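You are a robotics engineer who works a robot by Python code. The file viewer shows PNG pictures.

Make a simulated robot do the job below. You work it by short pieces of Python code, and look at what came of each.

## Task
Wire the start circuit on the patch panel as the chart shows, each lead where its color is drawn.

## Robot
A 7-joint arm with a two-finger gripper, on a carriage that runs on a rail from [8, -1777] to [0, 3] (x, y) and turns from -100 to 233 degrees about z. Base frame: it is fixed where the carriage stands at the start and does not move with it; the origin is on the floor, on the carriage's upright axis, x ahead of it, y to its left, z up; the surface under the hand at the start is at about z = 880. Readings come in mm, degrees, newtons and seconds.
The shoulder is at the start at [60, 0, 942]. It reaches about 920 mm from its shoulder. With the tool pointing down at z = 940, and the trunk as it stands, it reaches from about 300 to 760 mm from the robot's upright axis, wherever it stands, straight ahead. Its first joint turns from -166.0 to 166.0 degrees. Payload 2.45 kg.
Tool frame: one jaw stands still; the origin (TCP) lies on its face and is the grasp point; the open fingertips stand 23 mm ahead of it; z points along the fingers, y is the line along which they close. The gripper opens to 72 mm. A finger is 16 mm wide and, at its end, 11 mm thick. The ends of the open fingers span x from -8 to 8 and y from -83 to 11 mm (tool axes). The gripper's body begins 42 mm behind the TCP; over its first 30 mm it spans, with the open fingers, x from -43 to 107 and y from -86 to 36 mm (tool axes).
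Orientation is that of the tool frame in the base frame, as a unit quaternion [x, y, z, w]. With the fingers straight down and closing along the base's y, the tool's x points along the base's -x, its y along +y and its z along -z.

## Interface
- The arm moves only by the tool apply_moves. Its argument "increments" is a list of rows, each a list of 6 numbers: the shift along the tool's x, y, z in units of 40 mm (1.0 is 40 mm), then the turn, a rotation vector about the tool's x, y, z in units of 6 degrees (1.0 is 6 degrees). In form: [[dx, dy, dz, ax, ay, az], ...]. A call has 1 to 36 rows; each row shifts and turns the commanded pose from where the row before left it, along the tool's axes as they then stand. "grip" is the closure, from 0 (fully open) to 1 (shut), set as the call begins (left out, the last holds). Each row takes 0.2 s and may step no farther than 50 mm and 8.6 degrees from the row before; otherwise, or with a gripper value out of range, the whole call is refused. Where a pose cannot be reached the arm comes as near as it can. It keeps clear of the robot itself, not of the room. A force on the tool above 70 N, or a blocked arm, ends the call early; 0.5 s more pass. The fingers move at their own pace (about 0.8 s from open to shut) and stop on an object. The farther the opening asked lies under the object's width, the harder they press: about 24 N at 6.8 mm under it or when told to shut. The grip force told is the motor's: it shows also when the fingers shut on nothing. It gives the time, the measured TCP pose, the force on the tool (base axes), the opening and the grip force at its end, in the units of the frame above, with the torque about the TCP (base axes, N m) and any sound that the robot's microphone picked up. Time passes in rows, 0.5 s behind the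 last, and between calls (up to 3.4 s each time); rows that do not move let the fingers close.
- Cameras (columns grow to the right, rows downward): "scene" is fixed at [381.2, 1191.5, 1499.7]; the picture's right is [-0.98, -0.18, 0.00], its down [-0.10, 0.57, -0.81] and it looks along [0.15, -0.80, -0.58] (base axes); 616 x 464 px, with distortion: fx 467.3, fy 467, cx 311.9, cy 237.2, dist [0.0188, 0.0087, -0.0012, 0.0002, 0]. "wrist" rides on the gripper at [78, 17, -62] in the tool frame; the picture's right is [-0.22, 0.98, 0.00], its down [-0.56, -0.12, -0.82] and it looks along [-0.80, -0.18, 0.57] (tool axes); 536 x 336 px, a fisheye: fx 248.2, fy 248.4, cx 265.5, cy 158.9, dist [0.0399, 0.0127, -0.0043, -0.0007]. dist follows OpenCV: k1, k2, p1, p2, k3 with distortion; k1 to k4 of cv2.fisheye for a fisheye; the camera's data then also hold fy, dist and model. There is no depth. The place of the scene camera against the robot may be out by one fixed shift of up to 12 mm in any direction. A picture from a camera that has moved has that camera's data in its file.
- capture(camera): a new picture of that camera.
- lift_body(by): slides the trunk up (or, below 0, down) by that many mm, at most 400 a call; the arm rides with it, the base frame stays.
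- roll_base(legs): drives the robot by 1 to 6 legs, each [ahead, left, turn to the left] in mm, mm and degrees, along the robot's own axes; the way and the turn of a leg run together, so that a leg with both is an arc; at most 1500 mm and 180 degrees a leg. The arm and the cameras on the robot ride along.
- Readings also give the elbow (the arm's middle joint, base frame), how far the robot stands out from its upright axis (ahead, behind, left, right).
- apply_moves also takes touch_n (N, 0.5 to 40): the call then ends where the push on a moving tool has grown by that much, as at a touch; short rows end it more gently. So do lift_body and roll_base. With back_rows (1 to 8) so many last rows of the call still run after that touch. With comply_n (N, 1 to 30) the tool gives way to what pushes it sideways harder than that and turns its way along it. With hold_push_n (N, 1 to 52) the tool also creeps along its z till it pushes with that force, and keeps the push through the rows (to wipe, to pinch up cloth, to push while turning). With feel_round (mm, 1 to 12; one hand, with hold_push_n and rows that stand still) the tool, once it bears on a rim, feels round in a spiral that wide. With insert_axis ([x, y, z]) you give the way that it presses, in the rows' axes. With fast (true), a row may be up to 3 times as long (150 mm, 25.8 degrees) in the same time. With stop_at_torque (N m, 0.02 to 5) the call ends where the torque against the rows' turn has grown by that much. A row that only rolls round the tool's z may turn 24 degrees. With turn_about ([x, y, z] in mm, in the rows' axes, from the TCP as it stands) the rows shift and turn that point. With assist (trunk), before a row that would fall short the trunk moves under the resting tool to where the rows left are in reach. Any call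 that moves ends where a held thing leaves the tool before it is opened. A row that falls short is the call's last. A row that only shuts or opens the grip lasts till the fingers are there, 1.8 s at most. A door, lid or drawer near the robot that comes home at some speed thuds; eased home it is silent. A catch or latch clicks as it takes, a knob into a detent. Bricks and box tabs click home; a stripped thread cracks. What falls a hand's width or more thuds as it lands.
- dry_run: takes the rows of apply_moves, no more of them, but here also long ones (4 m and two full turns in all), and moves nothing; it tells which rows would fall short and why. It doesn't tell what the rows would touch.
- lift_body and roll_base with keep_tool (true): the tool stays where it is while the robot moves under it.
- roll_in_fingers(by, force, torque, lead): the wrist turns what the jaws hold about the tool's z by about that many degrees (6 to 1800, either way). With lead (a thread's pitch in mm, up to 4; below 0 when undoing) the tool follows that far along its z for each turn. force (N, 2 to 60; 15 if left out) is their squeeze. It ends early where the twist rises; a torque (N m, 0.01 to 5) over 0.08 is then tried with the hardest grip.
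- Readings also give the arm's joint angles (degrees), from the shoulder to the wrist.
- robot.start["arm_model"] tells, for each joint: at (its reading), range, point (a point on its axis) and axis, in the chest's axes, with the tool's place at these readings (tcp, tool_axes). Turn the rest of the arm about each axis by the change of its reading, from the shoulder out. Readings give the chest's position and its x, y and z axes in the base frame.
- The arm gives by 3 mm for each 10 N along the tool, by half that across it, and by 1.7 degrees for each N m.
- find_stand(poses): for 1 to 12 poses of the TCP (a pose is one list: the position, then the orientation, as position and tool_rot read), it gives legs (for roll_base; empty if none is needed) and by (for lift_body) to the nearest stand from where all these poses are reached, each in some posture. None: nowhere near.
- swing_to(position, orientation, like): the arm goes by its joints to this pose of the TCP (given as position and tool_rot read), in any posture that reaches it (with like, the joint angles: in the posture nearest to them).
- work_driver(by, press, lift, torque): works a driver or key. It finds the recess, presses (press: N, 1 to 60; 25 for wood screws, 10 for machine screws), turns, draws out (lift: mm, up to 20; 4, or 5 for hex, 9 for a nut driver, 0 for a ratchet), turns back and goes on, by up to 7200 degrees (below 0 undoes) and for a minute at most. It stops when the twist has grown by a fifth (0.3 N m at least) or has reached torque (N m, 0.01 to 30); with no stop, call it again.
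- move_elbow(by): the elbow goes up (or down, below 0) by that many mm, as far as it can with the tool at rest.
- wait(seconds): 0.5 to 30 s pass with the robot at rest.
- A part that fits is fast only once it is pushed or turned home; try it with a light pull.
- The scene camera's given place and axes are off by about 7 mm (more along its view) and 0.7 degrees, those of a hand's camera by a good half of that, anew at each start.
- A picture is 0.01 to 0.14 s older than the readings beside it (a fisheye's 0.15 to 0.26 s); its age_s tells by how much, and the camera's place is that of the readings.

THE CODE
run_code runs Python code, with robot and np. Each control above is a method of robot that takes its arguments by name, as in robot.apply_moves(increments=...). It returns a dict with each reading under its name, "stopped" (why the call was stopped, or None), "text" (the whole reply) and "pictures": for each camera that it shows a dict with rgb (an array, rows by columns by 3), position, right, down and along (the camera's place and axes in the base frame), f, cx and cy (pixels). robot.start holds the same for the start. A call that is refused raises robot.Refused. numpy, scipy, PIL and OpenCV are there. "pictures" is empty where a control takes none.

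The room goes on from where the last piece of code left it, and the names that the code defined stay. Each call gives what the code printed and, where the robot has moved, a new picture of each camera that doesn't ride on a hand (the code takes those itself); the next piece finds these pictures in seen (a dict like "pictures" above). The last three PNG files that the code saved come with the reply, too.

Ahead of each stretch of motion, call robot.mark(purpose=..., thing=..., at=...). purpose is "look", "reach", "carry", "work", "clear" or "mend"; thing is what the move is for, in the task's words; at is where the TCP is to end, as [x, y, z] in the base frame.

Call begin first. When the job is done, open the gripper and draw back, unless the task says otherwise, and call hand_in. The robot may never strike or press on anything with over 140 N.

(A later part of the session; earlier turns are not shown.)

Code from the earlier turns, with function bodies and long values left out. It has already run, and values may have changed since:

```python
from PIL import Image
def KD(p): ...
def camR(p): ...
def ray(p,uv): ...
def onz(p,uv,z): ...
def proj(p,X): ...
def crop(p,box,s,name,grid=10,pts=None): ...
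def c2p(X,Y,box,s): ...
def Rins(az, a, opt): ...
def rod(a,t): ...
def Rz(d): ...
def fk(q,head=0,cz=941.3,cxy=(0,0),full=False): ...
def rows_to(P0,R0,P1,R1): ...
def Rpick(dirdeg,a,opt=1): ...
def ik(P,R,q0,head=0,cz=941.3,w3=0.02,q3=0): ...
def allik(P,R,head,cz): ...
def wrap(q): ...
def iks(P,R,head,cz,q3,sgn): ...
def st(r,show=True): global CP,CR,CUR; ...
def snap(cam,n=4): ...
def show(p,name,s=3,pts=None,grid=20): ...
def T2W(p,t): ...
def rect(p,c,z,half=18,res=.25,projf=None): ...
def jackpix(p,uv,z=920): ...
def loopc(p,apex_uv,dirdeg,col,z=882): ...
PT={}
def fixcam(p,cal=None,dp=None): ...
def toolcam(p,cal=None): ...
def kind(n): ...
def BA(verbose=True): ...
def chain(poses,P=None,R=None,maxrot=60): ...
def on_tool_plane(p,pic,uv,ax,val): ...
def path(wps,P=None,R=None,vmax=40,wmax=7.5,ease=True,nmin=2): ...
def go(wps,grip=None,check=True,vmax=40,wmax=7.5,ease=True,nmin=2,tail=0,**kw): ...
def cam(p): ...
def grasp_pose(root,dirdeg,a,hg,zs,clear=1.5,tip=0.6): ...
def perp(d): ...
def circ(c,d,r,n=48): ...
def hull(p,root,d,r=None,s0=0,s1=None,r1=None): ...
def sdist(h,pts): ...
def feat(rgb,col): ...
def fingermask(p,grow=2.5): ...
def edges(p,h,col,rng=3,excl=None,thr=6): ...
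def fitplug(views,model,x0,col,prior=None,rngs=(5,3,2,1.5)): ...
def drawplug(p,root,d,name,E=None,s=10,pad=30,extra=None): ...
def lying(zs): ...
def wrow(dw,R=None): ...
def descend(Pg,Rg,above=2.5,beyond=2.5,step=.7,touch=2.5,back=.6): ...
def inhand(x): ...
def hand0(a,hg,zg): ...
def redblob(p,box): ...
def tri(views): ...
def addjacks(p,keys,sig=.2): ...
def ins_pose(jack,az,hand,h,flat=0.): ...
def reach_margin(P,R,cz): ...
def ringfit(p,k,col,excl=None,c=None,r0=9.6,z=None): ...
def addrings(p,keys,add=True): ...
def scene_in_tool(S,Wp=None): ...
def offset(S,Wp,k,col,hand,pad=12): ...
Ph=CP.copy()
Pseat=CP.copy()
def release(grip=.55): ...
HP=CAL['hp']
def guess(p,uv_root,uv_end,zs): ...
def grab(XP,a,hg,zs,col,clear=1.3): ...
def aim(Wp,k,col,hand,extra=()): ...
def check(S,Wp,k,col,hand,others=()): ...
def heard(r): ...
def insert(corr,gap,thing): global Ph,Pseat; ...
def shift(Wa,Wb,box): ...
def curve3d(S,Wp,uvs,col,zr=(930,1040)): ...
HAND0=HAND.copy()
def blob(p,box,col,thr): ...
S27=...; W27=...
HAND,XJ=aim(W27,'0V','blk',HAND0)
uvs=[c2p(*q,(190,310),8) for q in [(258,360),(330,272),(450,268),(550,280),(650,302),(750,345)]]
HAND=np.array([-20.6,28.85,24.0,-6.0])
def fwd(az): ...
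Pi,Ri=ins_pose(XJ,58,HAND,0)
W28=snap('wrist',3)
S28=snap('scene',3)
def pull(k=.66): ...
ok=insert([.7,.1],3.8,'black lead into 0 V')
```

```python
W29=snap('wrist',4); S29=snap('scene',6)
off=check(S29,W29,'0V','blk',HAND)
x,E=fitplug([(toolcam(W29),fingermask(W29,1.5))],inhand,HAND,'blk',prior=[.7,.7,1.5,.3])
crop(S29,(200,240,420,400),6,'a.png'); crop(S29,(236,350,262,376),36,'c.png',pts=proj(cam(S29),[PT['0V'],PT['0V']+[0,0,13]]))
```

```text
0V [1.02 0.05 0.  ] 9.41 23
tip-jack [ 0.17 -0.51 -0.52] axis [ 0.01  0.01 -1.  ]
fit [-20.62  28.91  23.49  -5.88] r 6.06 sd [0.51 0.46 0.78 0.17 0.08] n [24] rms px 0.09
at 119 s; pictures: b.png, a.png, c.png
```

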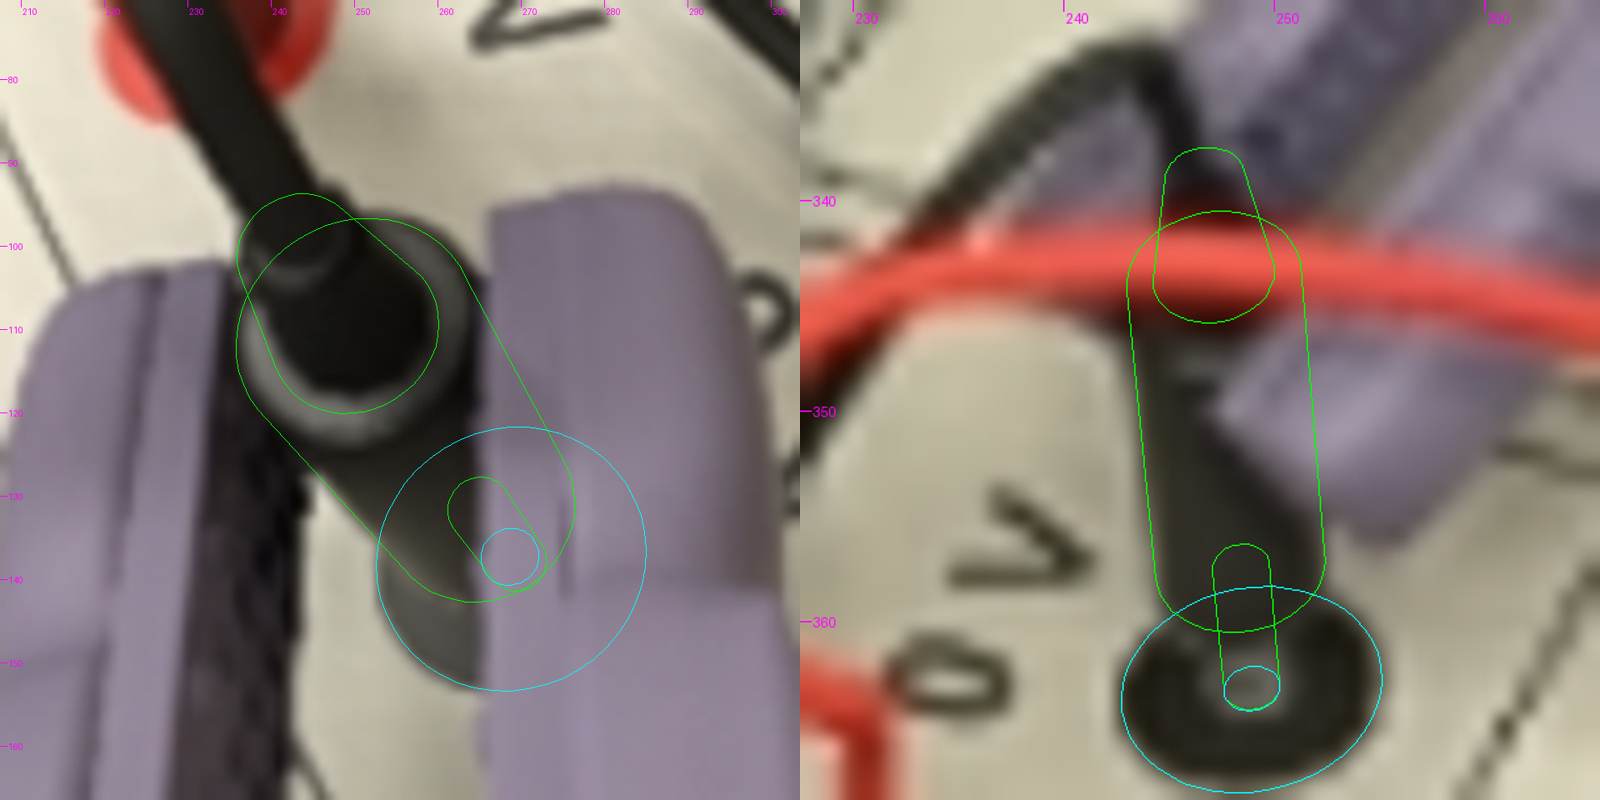

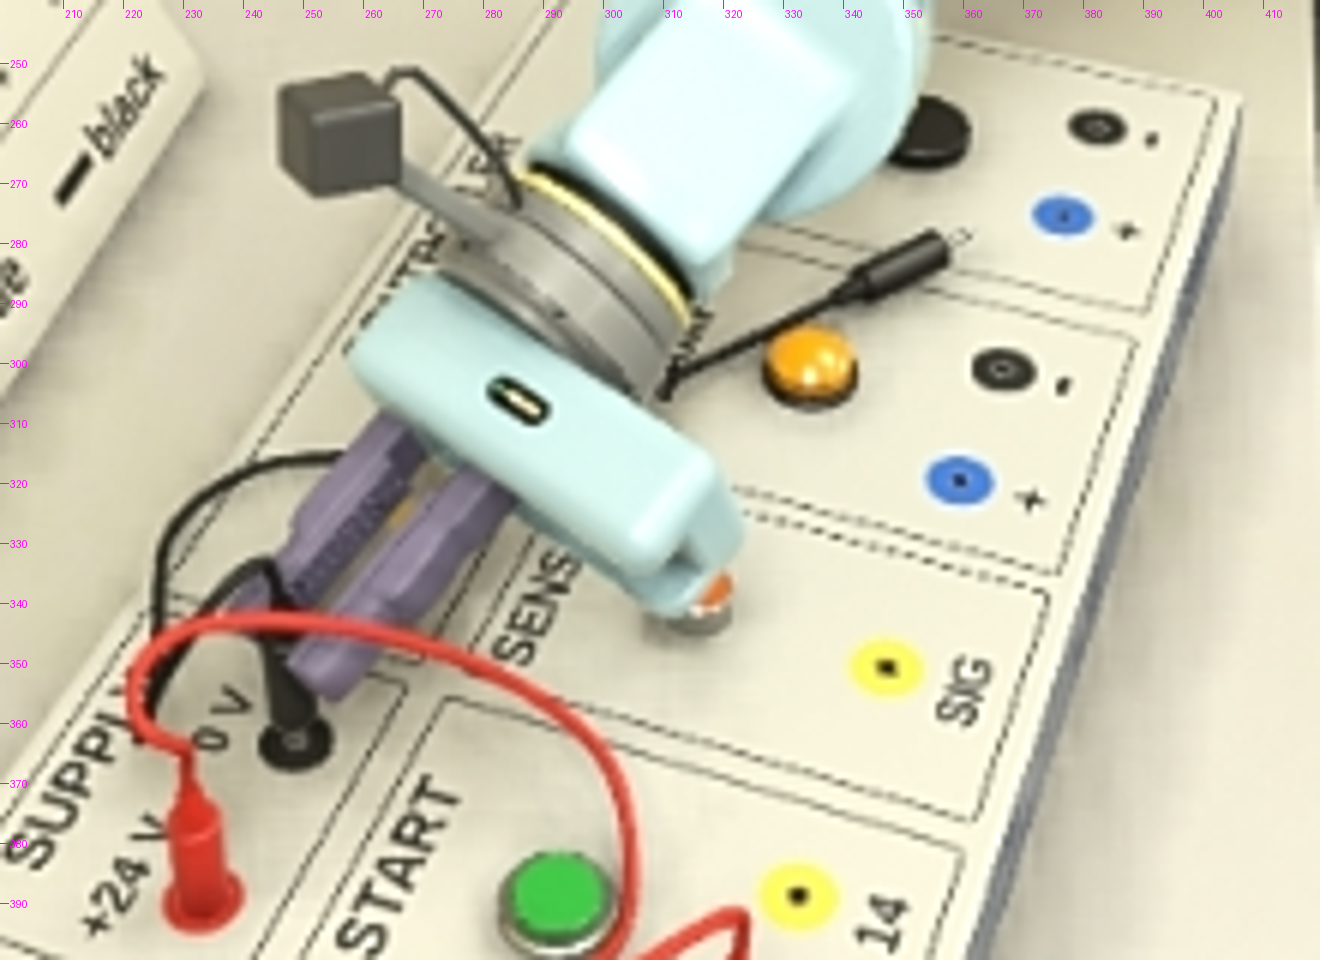

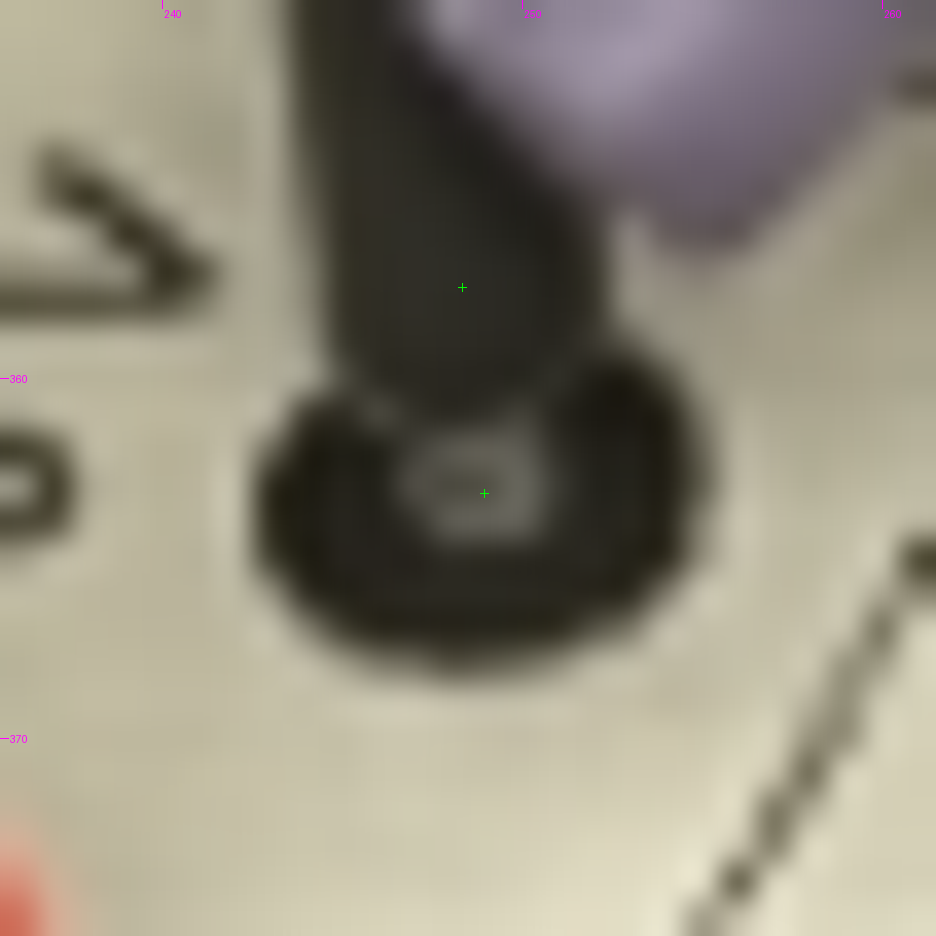

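```python
ax=[float(v) for v in CR.T@np.array([0,0,-1.])]
r=st(robot.apply_moves(increments=[[0.]*6]*10,hold_push_n=20,feel_round=2,insert_axis=ax)); print(r['text']); print('depth',Ph[2]-CP[2]-3.8); Pseat=CP.copy()
W30=snap('wrist',3); S30=snap('scene',3); off=check(S30,W30,'0V','blk',HAND)
```

```text
stopped stopped in row 10: it sank and bears again, or is held from two sides; the commanded pose is now the measured one | P [555.2 729.  959.5] F [-1.6, -1.5, 2.7] M [-0.06, 0.12, 0.06] w 11.4 24.0 
 q [14.3, 68.6, 31.5, 52.9, 36.5, -8.9, 119.4] base [-1.2, 3.1, 53.7] chest [0.3, -0.2, 1011.3] t 122.8
time_s: 122.8
position: [555.2, 729.0, 959.5]
tool_rot: [0.721, 0.399, 0.491, -0.281]
ft_force: [-1.6, -1.5, 2.7]
mean force: [-1.87, -0.75, 7.87]
moment: [-0.06, 0.12, 0.06]
gripper_width: 11.4
gripper_force: 24.0
joint angles: [14.3, 68.6, 31.5, 52.9, 36.5, -8.9, 119.4]
elbow: [325.8, 311.3, 1129.7]
joints allow a turn about the tool's z of: [140.0, -360.0]
the tool went since the first touch: [0.0, -1.0, -6.7]
trunk travel left (down, up): [-495.0, 95.0]
robot x, y, heading: [-1.2, 3.1, 53.7]
stands out: [942.0, 1665.0, 229.0, 1288.0]
chest position: [0.3, -0.2, 1011.3]
chest axes: [[0.5952, 0.8036, 0.0003], [-0.8036, 0.5952, 0.0], [-0.0002, -0.0003, 1.0]]
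heard: snap
stopped in row 10: it sank and bears again, or is held from two sides; the commanded pose is now the measured one
depth 13.7
0V [ 0.45 -0.7   0.  ] 8.97 30
tip-jack [  0.79   0.66 -11.84] axis [ 0.02  0.05 -1.  ]
at 123 s; pictures: scene, b.png
```

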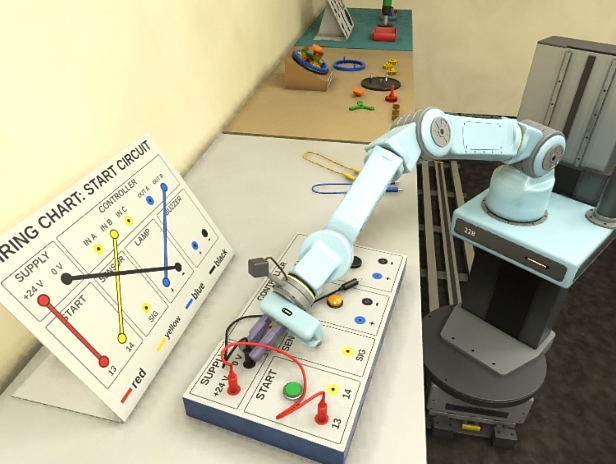

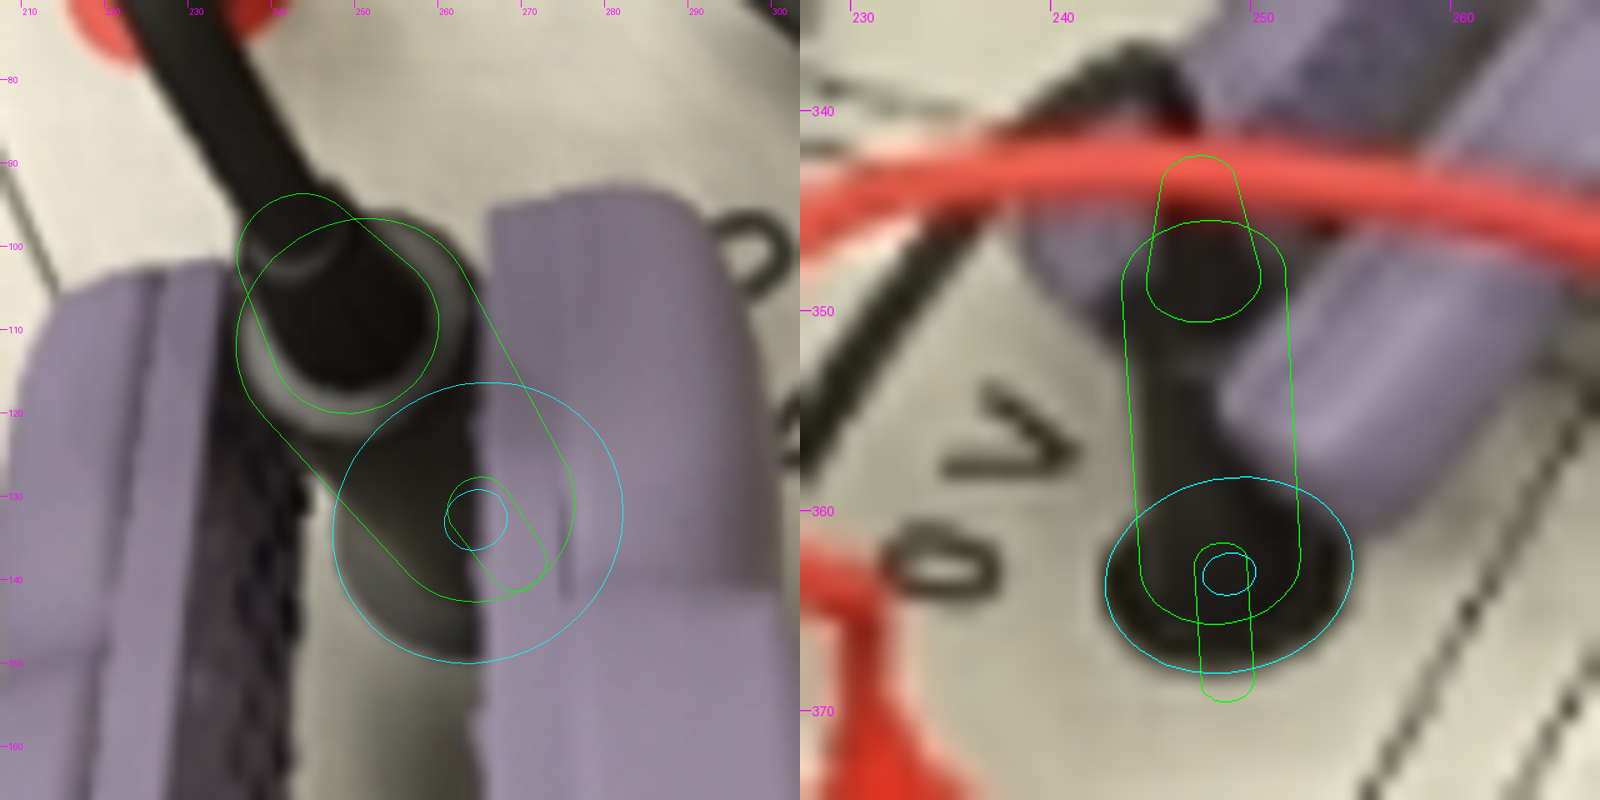

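```python
r=st(robot.apply_moves(increments=[wrow([0,0,1.1])]*4+[[0.]*6]*2)); print('rise',CP[2]-Pseat[2],heard(r))
W31=snap('wrist',3); S31=snap('scene',3); print('ring shift px',shift(W30,W31,(245,128,265,158)))
off=check(S31,W31,'0V','blk',HAND)
Image.fromarray(np.hstack([np.array(crop(W,(215,70,335,200),6,None)) for W in (W30,W31)])).save('a.png')
```

```text
stopped None | P [555.3 729.3 959.6] F [-2.6, -1.4, -7.6] M [-0.23, 0.09, 0.04] w 11.4 24.0 
 q [13.7, 68.2, 30.0, 52.8, 37.4, -8.2, 119.3] base [-1.2, 3.0, 53.7] chest [0.7, 0.3, 1011.4] t 124.1
rise 0.10000000000002274 []
ring shift px [0.06 0.04]
0V [-0.08 -0.95  0.  ] 8.86 31
tip-jack [  0.85   0.83 -12.49] axis [ 0.01  0.04 -1.  ]
at 124 s; pictures: scene, b.png, a.png
```

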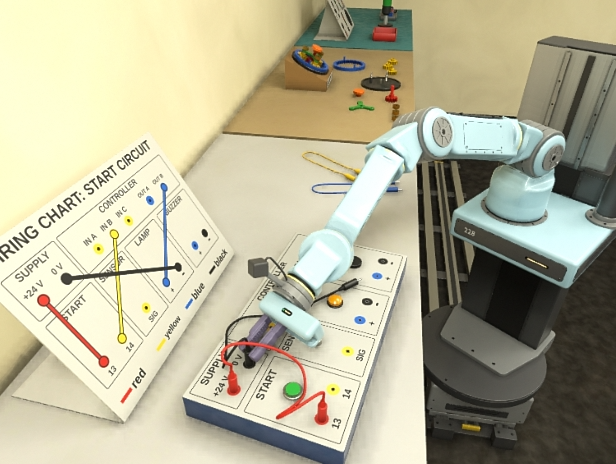

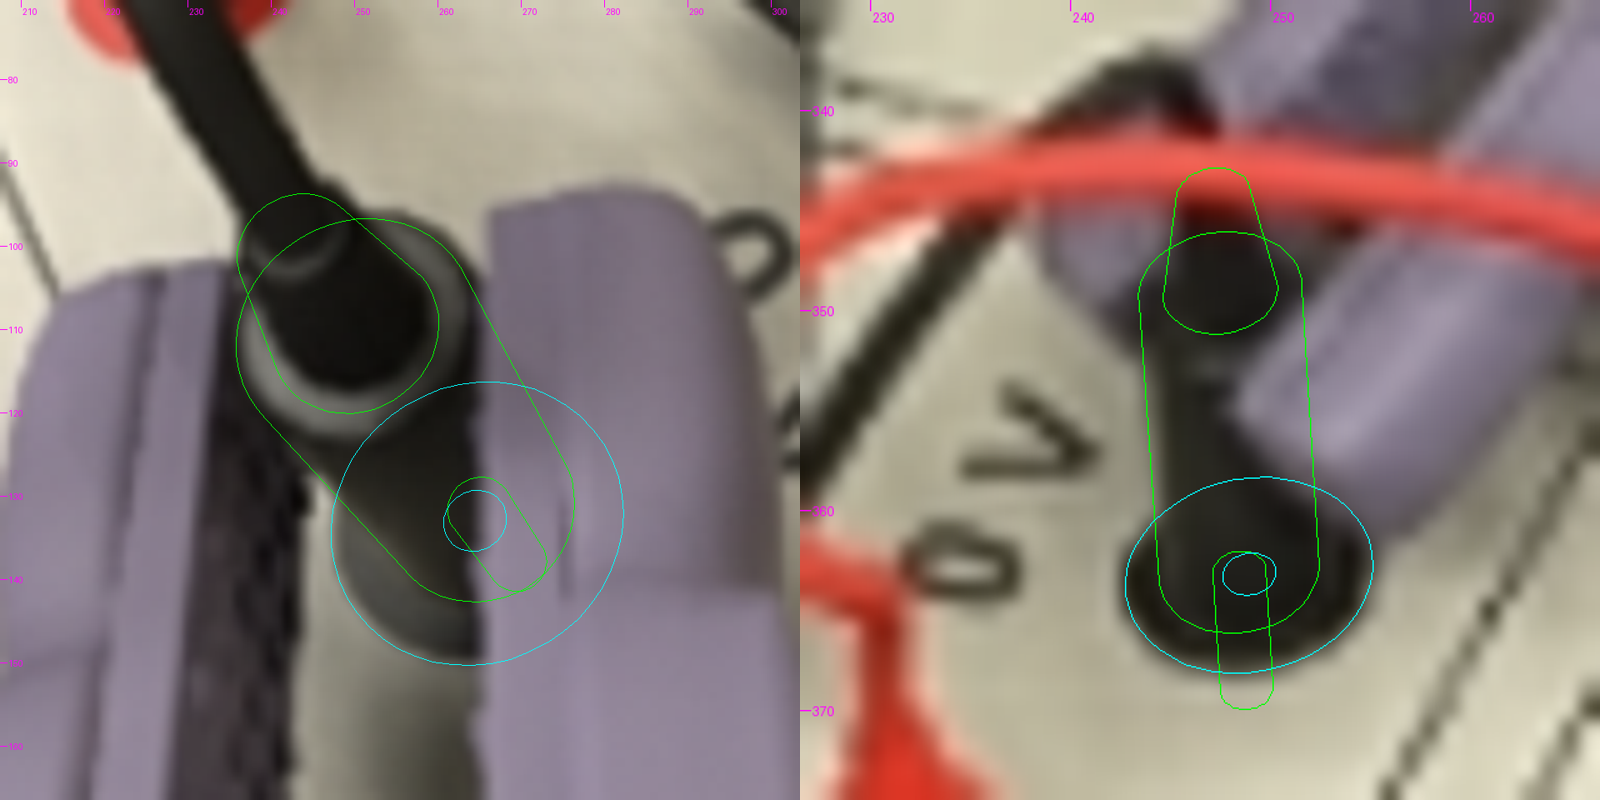

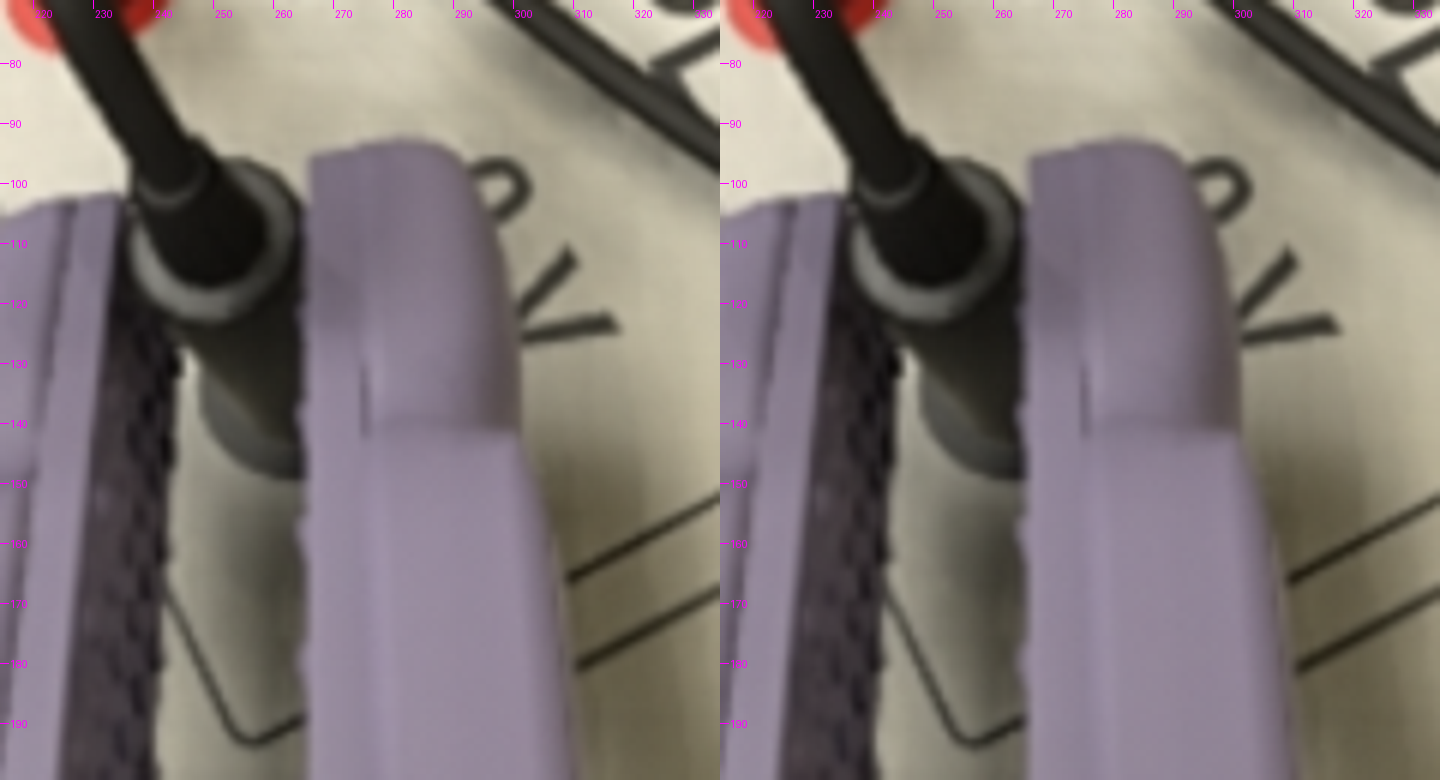

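```python
x0=guess(S31,c2p(938,245,(200,240),6),c2p(835,297,(200,240),6),HP); print(x0)
XP,E=fitplug([(cam(S31),None)],lying(HP),x0,'blk'); drawplug(cam(S31),*lying(HP)(XP),'a.png',E[0],pad=22)
LAMP=np.array([448.7,594,HP]); BUZZ=np.array([427.8,479,HP])
A_,HG_=22,23
Pg,Rg,zg=grasp_pose(XP,XP[2],A_,HG_,HP); print(Pg,reach_margin(Pg,Rg,1011),reach_margin(Pg+[0,0,20],Rg,1011))
d=np.array([np.cos(np.radians(XP[2])),np.sin(np.radians(XP[2])),0]); print('lamp along cable, tool y',-(LAMP-np.r_[XP[:2],HP])@d,(LAMP-Pg)@Rg[:,1])
```

```text
[np.float64(416.9564625308149), np.float64(535.4140179240019), np.float64(-133.7852007613349)]
fit [ 417.12  537.17 -134.55] r 5.93 sd [0.3  0.36 1.15 0.09] n [42] rms px 0.06
[443.96 553.74 954.65] 7.773991610568032 4.421061758481528
lamp along cable, tool y 62.65920068686671 -24.862309245445697
at 124 s; pictures: a.png
```

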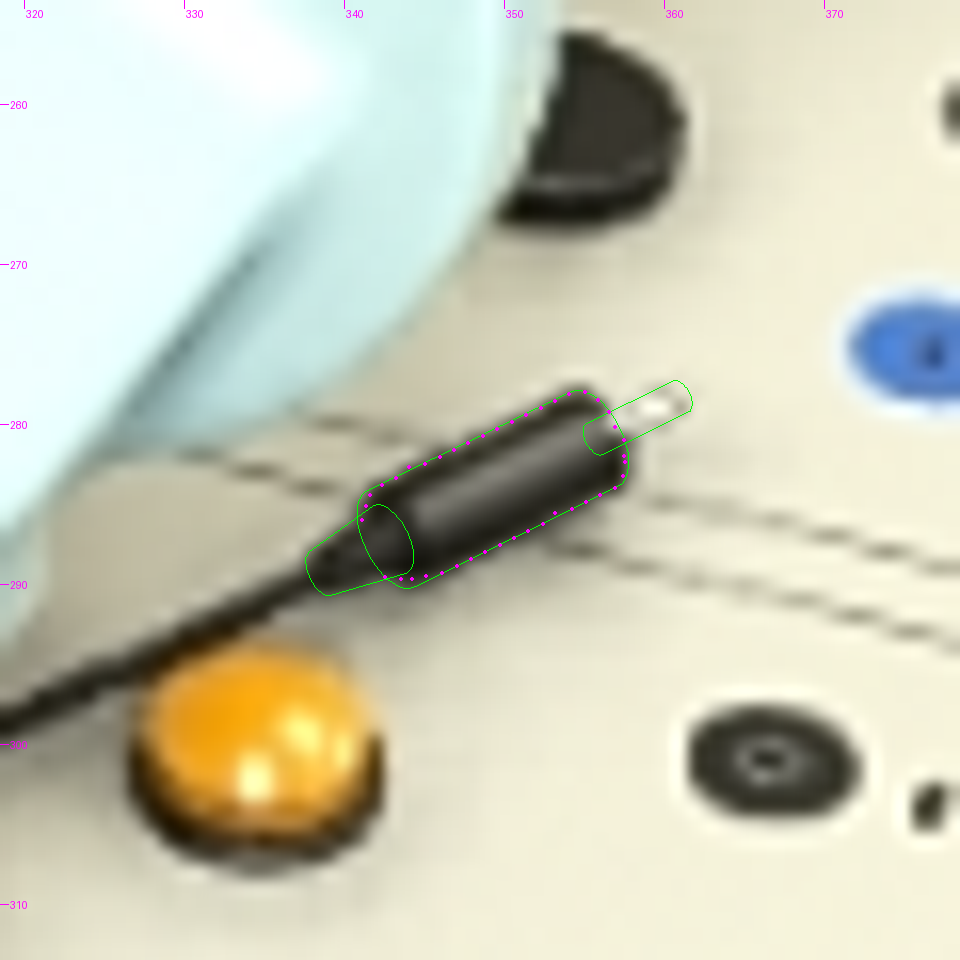

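```python
A_,HG_=20,24
Pg,Rg,zg=grasp_pose(XP,XP[2],A_,HG_,HP); azk=XP[2]+180
release(.66)
robot.mark(purpose='reach',thing='black lead, second plug',at=[float(v) for v in Pg])
wps=[(CP-CR[:,2]*28+[0,0,10]+CR[:,1]*.5,CR),(np.array([495,650,1040.]),Rins(54,42,1)),(np.array([455,575,1045.]),Rins(48,82,1)),(Pg+[0,0,20],Rg)]
go(wps,vmax=28,wmax=6.5,tail=1)
W32=snap('wrist',3); S32=snap('scene',3)
XP,E=fitplug([(cam(W32),fingermask(W32))],lying(HP),XP,'blk'); drawplug(cam(W32),*lying(HP)(XP),'a.png',E[0]); show(W32,'b.png',2); crop(S32,(170,200,430,440),5,'c.png')
```

```text
stopped None | P [443.1 554.1 973.5] F [-0.8, 0.2, 0.3] M [0.0, 0.02, -0.02] w 24.7 0.0 
 q [-6.1, 67.6, -37.6, 32.6, -16.2, 133.0, 126.1] base [-1.2, 3.1, 53.7] chest [0.4, -0.0, 1011.5] t 130.2
 rows 18 err [-1.04  0.18 -1.18] [ 0.37 -0.39 -0.33]
fit [ 415.27  535.89 -135.06] r 6.05 sd [0.09 0.12 0.19 0.03] n [86] rms px 0.34
at 130 s; pictures: scene, a.png, b.png, c.png
```

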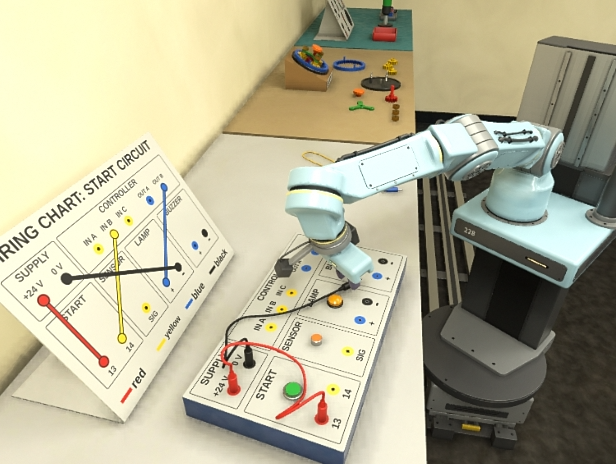

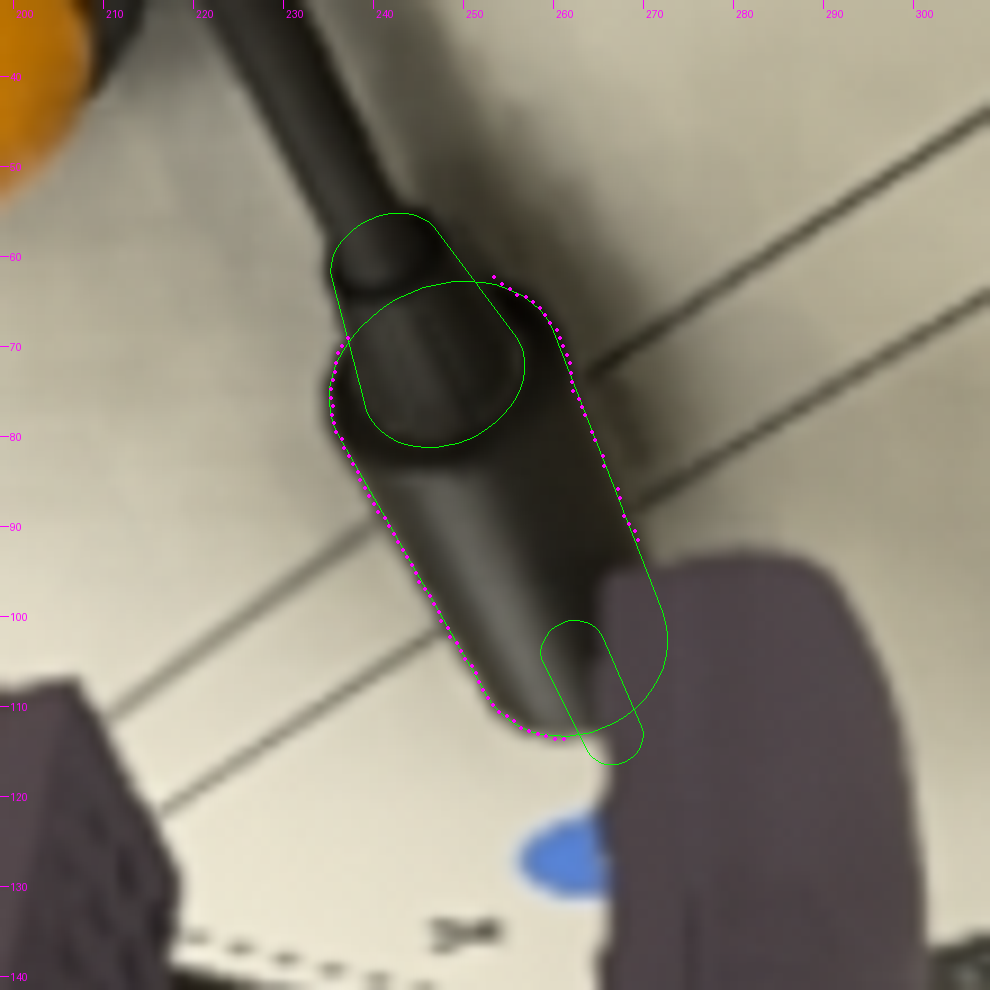

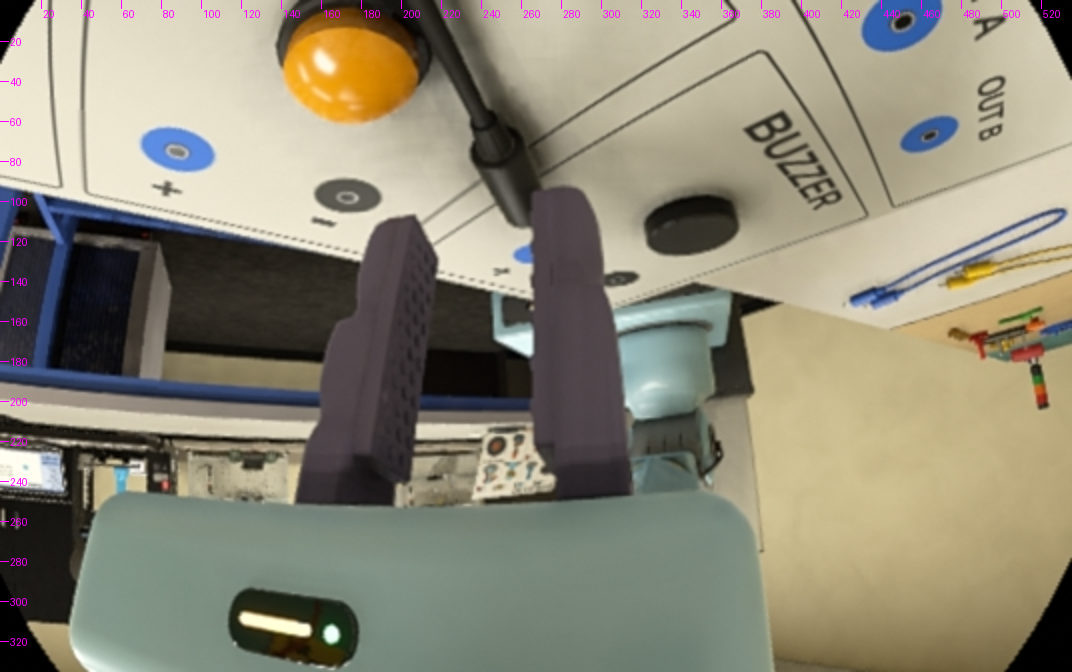

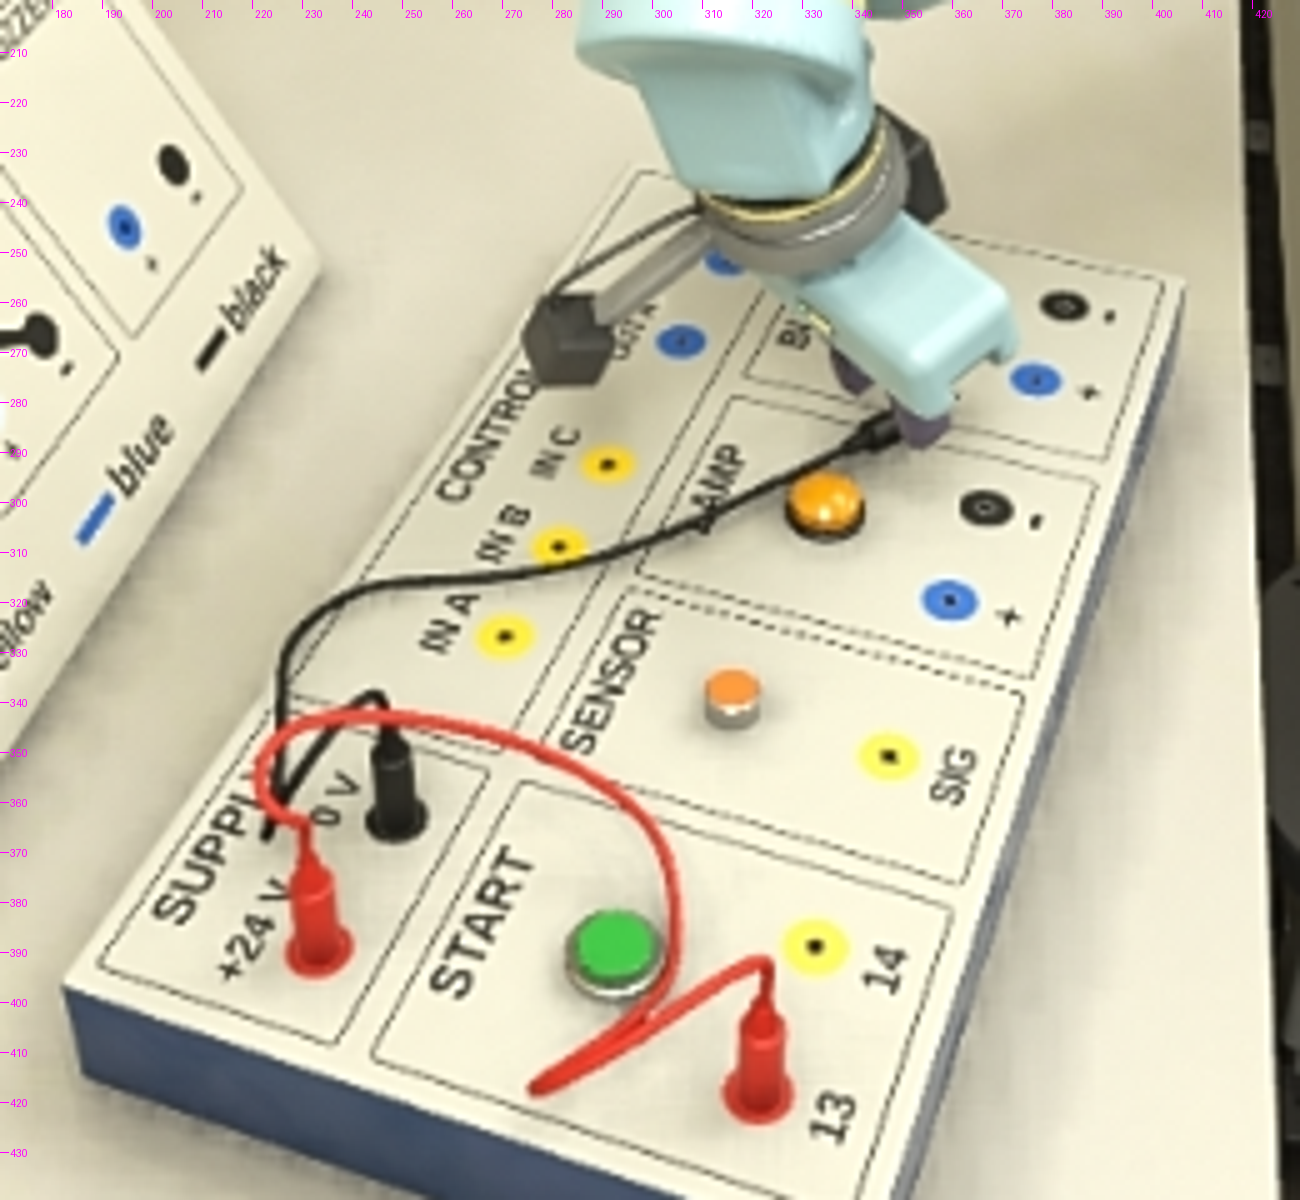

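```python
HAND=grab(XP,A_,HG_,HP,'blk',clear=1.5); HAND0=HAND.copy()
for az in (30,45):
    Pi,Ri=ins_pose(PT['L-'],az,HAND,0)
    wps=[(CP+[-3,-3,28],CR),(np.array([395,525,1045.]),Rins(42,80,1)),(np.array([345,505,1070.]),Rins(az+4,42,1)),(Pi-fwd(az+8)*45+[0,0,55],Ri)]
    rows,poses=path(wps+[(Pi+[0,0,18],Ri),(Pi,Ri)],vmax=24,wmax=6)
    print(az,Pi,len(rows),robot.dry_run(increments=rows)['text'])
```

```text
stopped stopped in row 11: the force on the tool changed by as much as was asked; the commanded pose now lies on the row's line, as far along as the tool got | P [443.  551.5 954.6] F [0.3, 0.8, 0.8] M [-0.01, 0.03, 0.01] w 24.7 0.0 
 q [-6.8, 68.2, -37.5, 35.5, -13.8, 129.0, 127.5] base [-1.2, 3.1, 53.7] chest [0.5, 0.1, 1011.5] t 132.9
  rel [ 0.56 -0.9  -0.08]
stopped None | P [443.  551.5 954.6] F [-0.1, -0.6, -0.6] M [0.01, 0.01, 0.01] w 12.0 23.6 
 q [-6.8, 68.2, -37.5, 35.5, -13.7, 129.0, 127.5] base [-1.2, 3.1, 53.7] chest [0.5, 0.1, 1011.5] t 133.8
planned [-22.55  28.37  20.    -5.7 ]
fit [-21.69  28.02  19.92  -6.37] r 6.05 sd [0.86 0.77 0.63 0.27 0.08] n [34] rms px 0.05
30 [379.94 566.23 959.67] 22 every row is in reach
45 [384.27 563.31 959.67] 22 every row is in reach
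at 134 s; pictures: scene, a.png
```

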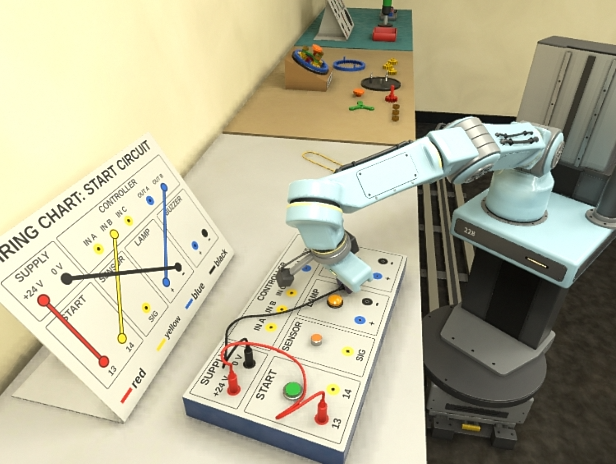

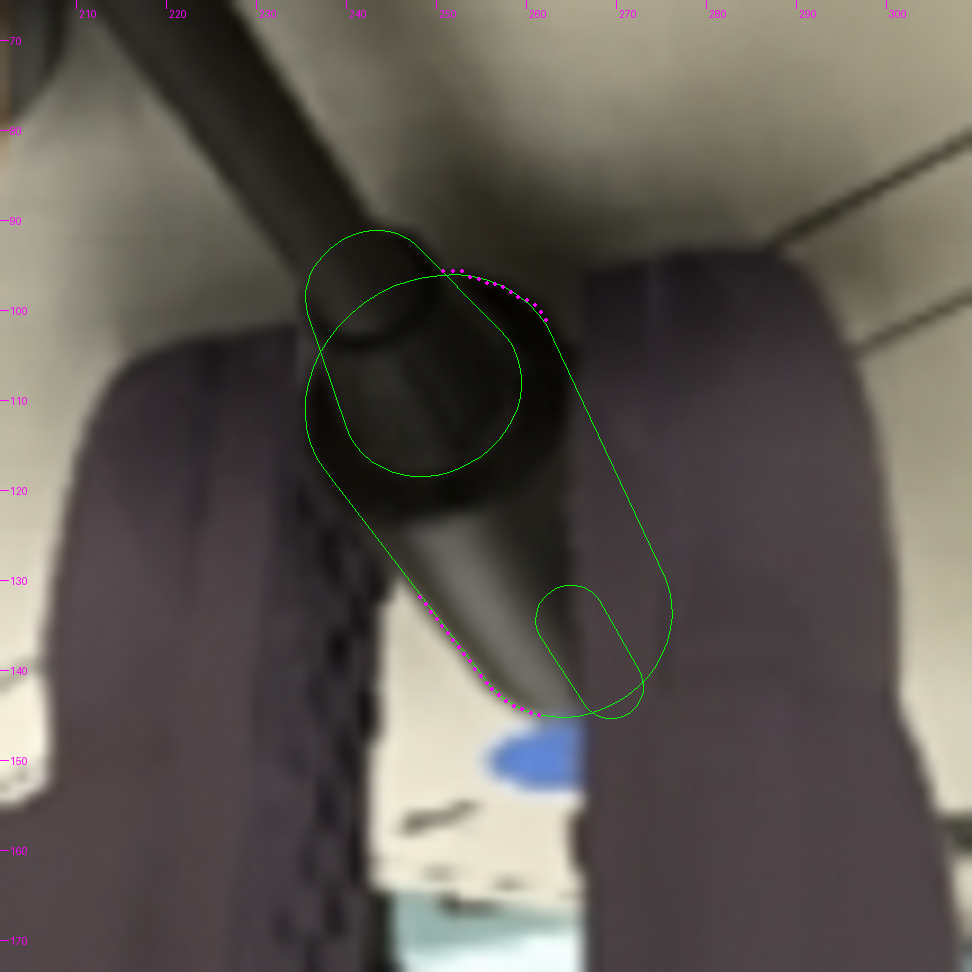

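```python
az=35; Pi,Ri=ins_pose(PT['L-'],az,HAND,0)
robot.mark(purpose='carry',thing='black lead to LAMP -',at=[float(v) for v in Pi+[0,0,18]])
wps=[(CP+[-3,-3,28],CR),(np.array([392,528,1045.]),Rins(42,80,1)),(np.array([338,515,1068.]),Rins(az+3,42,1)),(Pi-fwd(az-8)*45+[0,0,52],Ri)]
go(wps,vmax=24,wmax=6,tail=1)
for i in range(2): W33=snap('wrist',3); S33=snap('scene',3)
show(W33,'b.png',3); crop(S33,(170,200,450,440),5,'c.png')
HAND,XJ=aim(W33,'L-','blk',HAND0); print(HAND,XJ)
```

```text
stopped None | P [ 340.   546.1 1010.8] F [-1.1, 0.3, -0.4] M [-0.02, -0.02, 0.0] w 12.0 24.6 
 q [-12.7, 31.3, 1.7, 119.8, 58.9, -55.3, 172.8] base [-1.2, 3.1, 53.7] chest [0.7, -1.1, 1013.0] t 138.2
 rows 19 err [-1.2   1.4  -0.87] [-0.31  0.3  -0.04]
L- seen [393.17 581.22 929.73] -fit [0. 0. 0.] r 9.3 0
fit [-21.58  28.18  19.85  -6.3 ] r 6.05 sd [0.48 0.43 0.52 0.15 0.07] n [36] rms px 0.04
[-21.58  28.18  19.85  -6.3 ] [392.92 581.43 929.73]
at 138 s; pictures: scene, b.png, c.png, a.png
```

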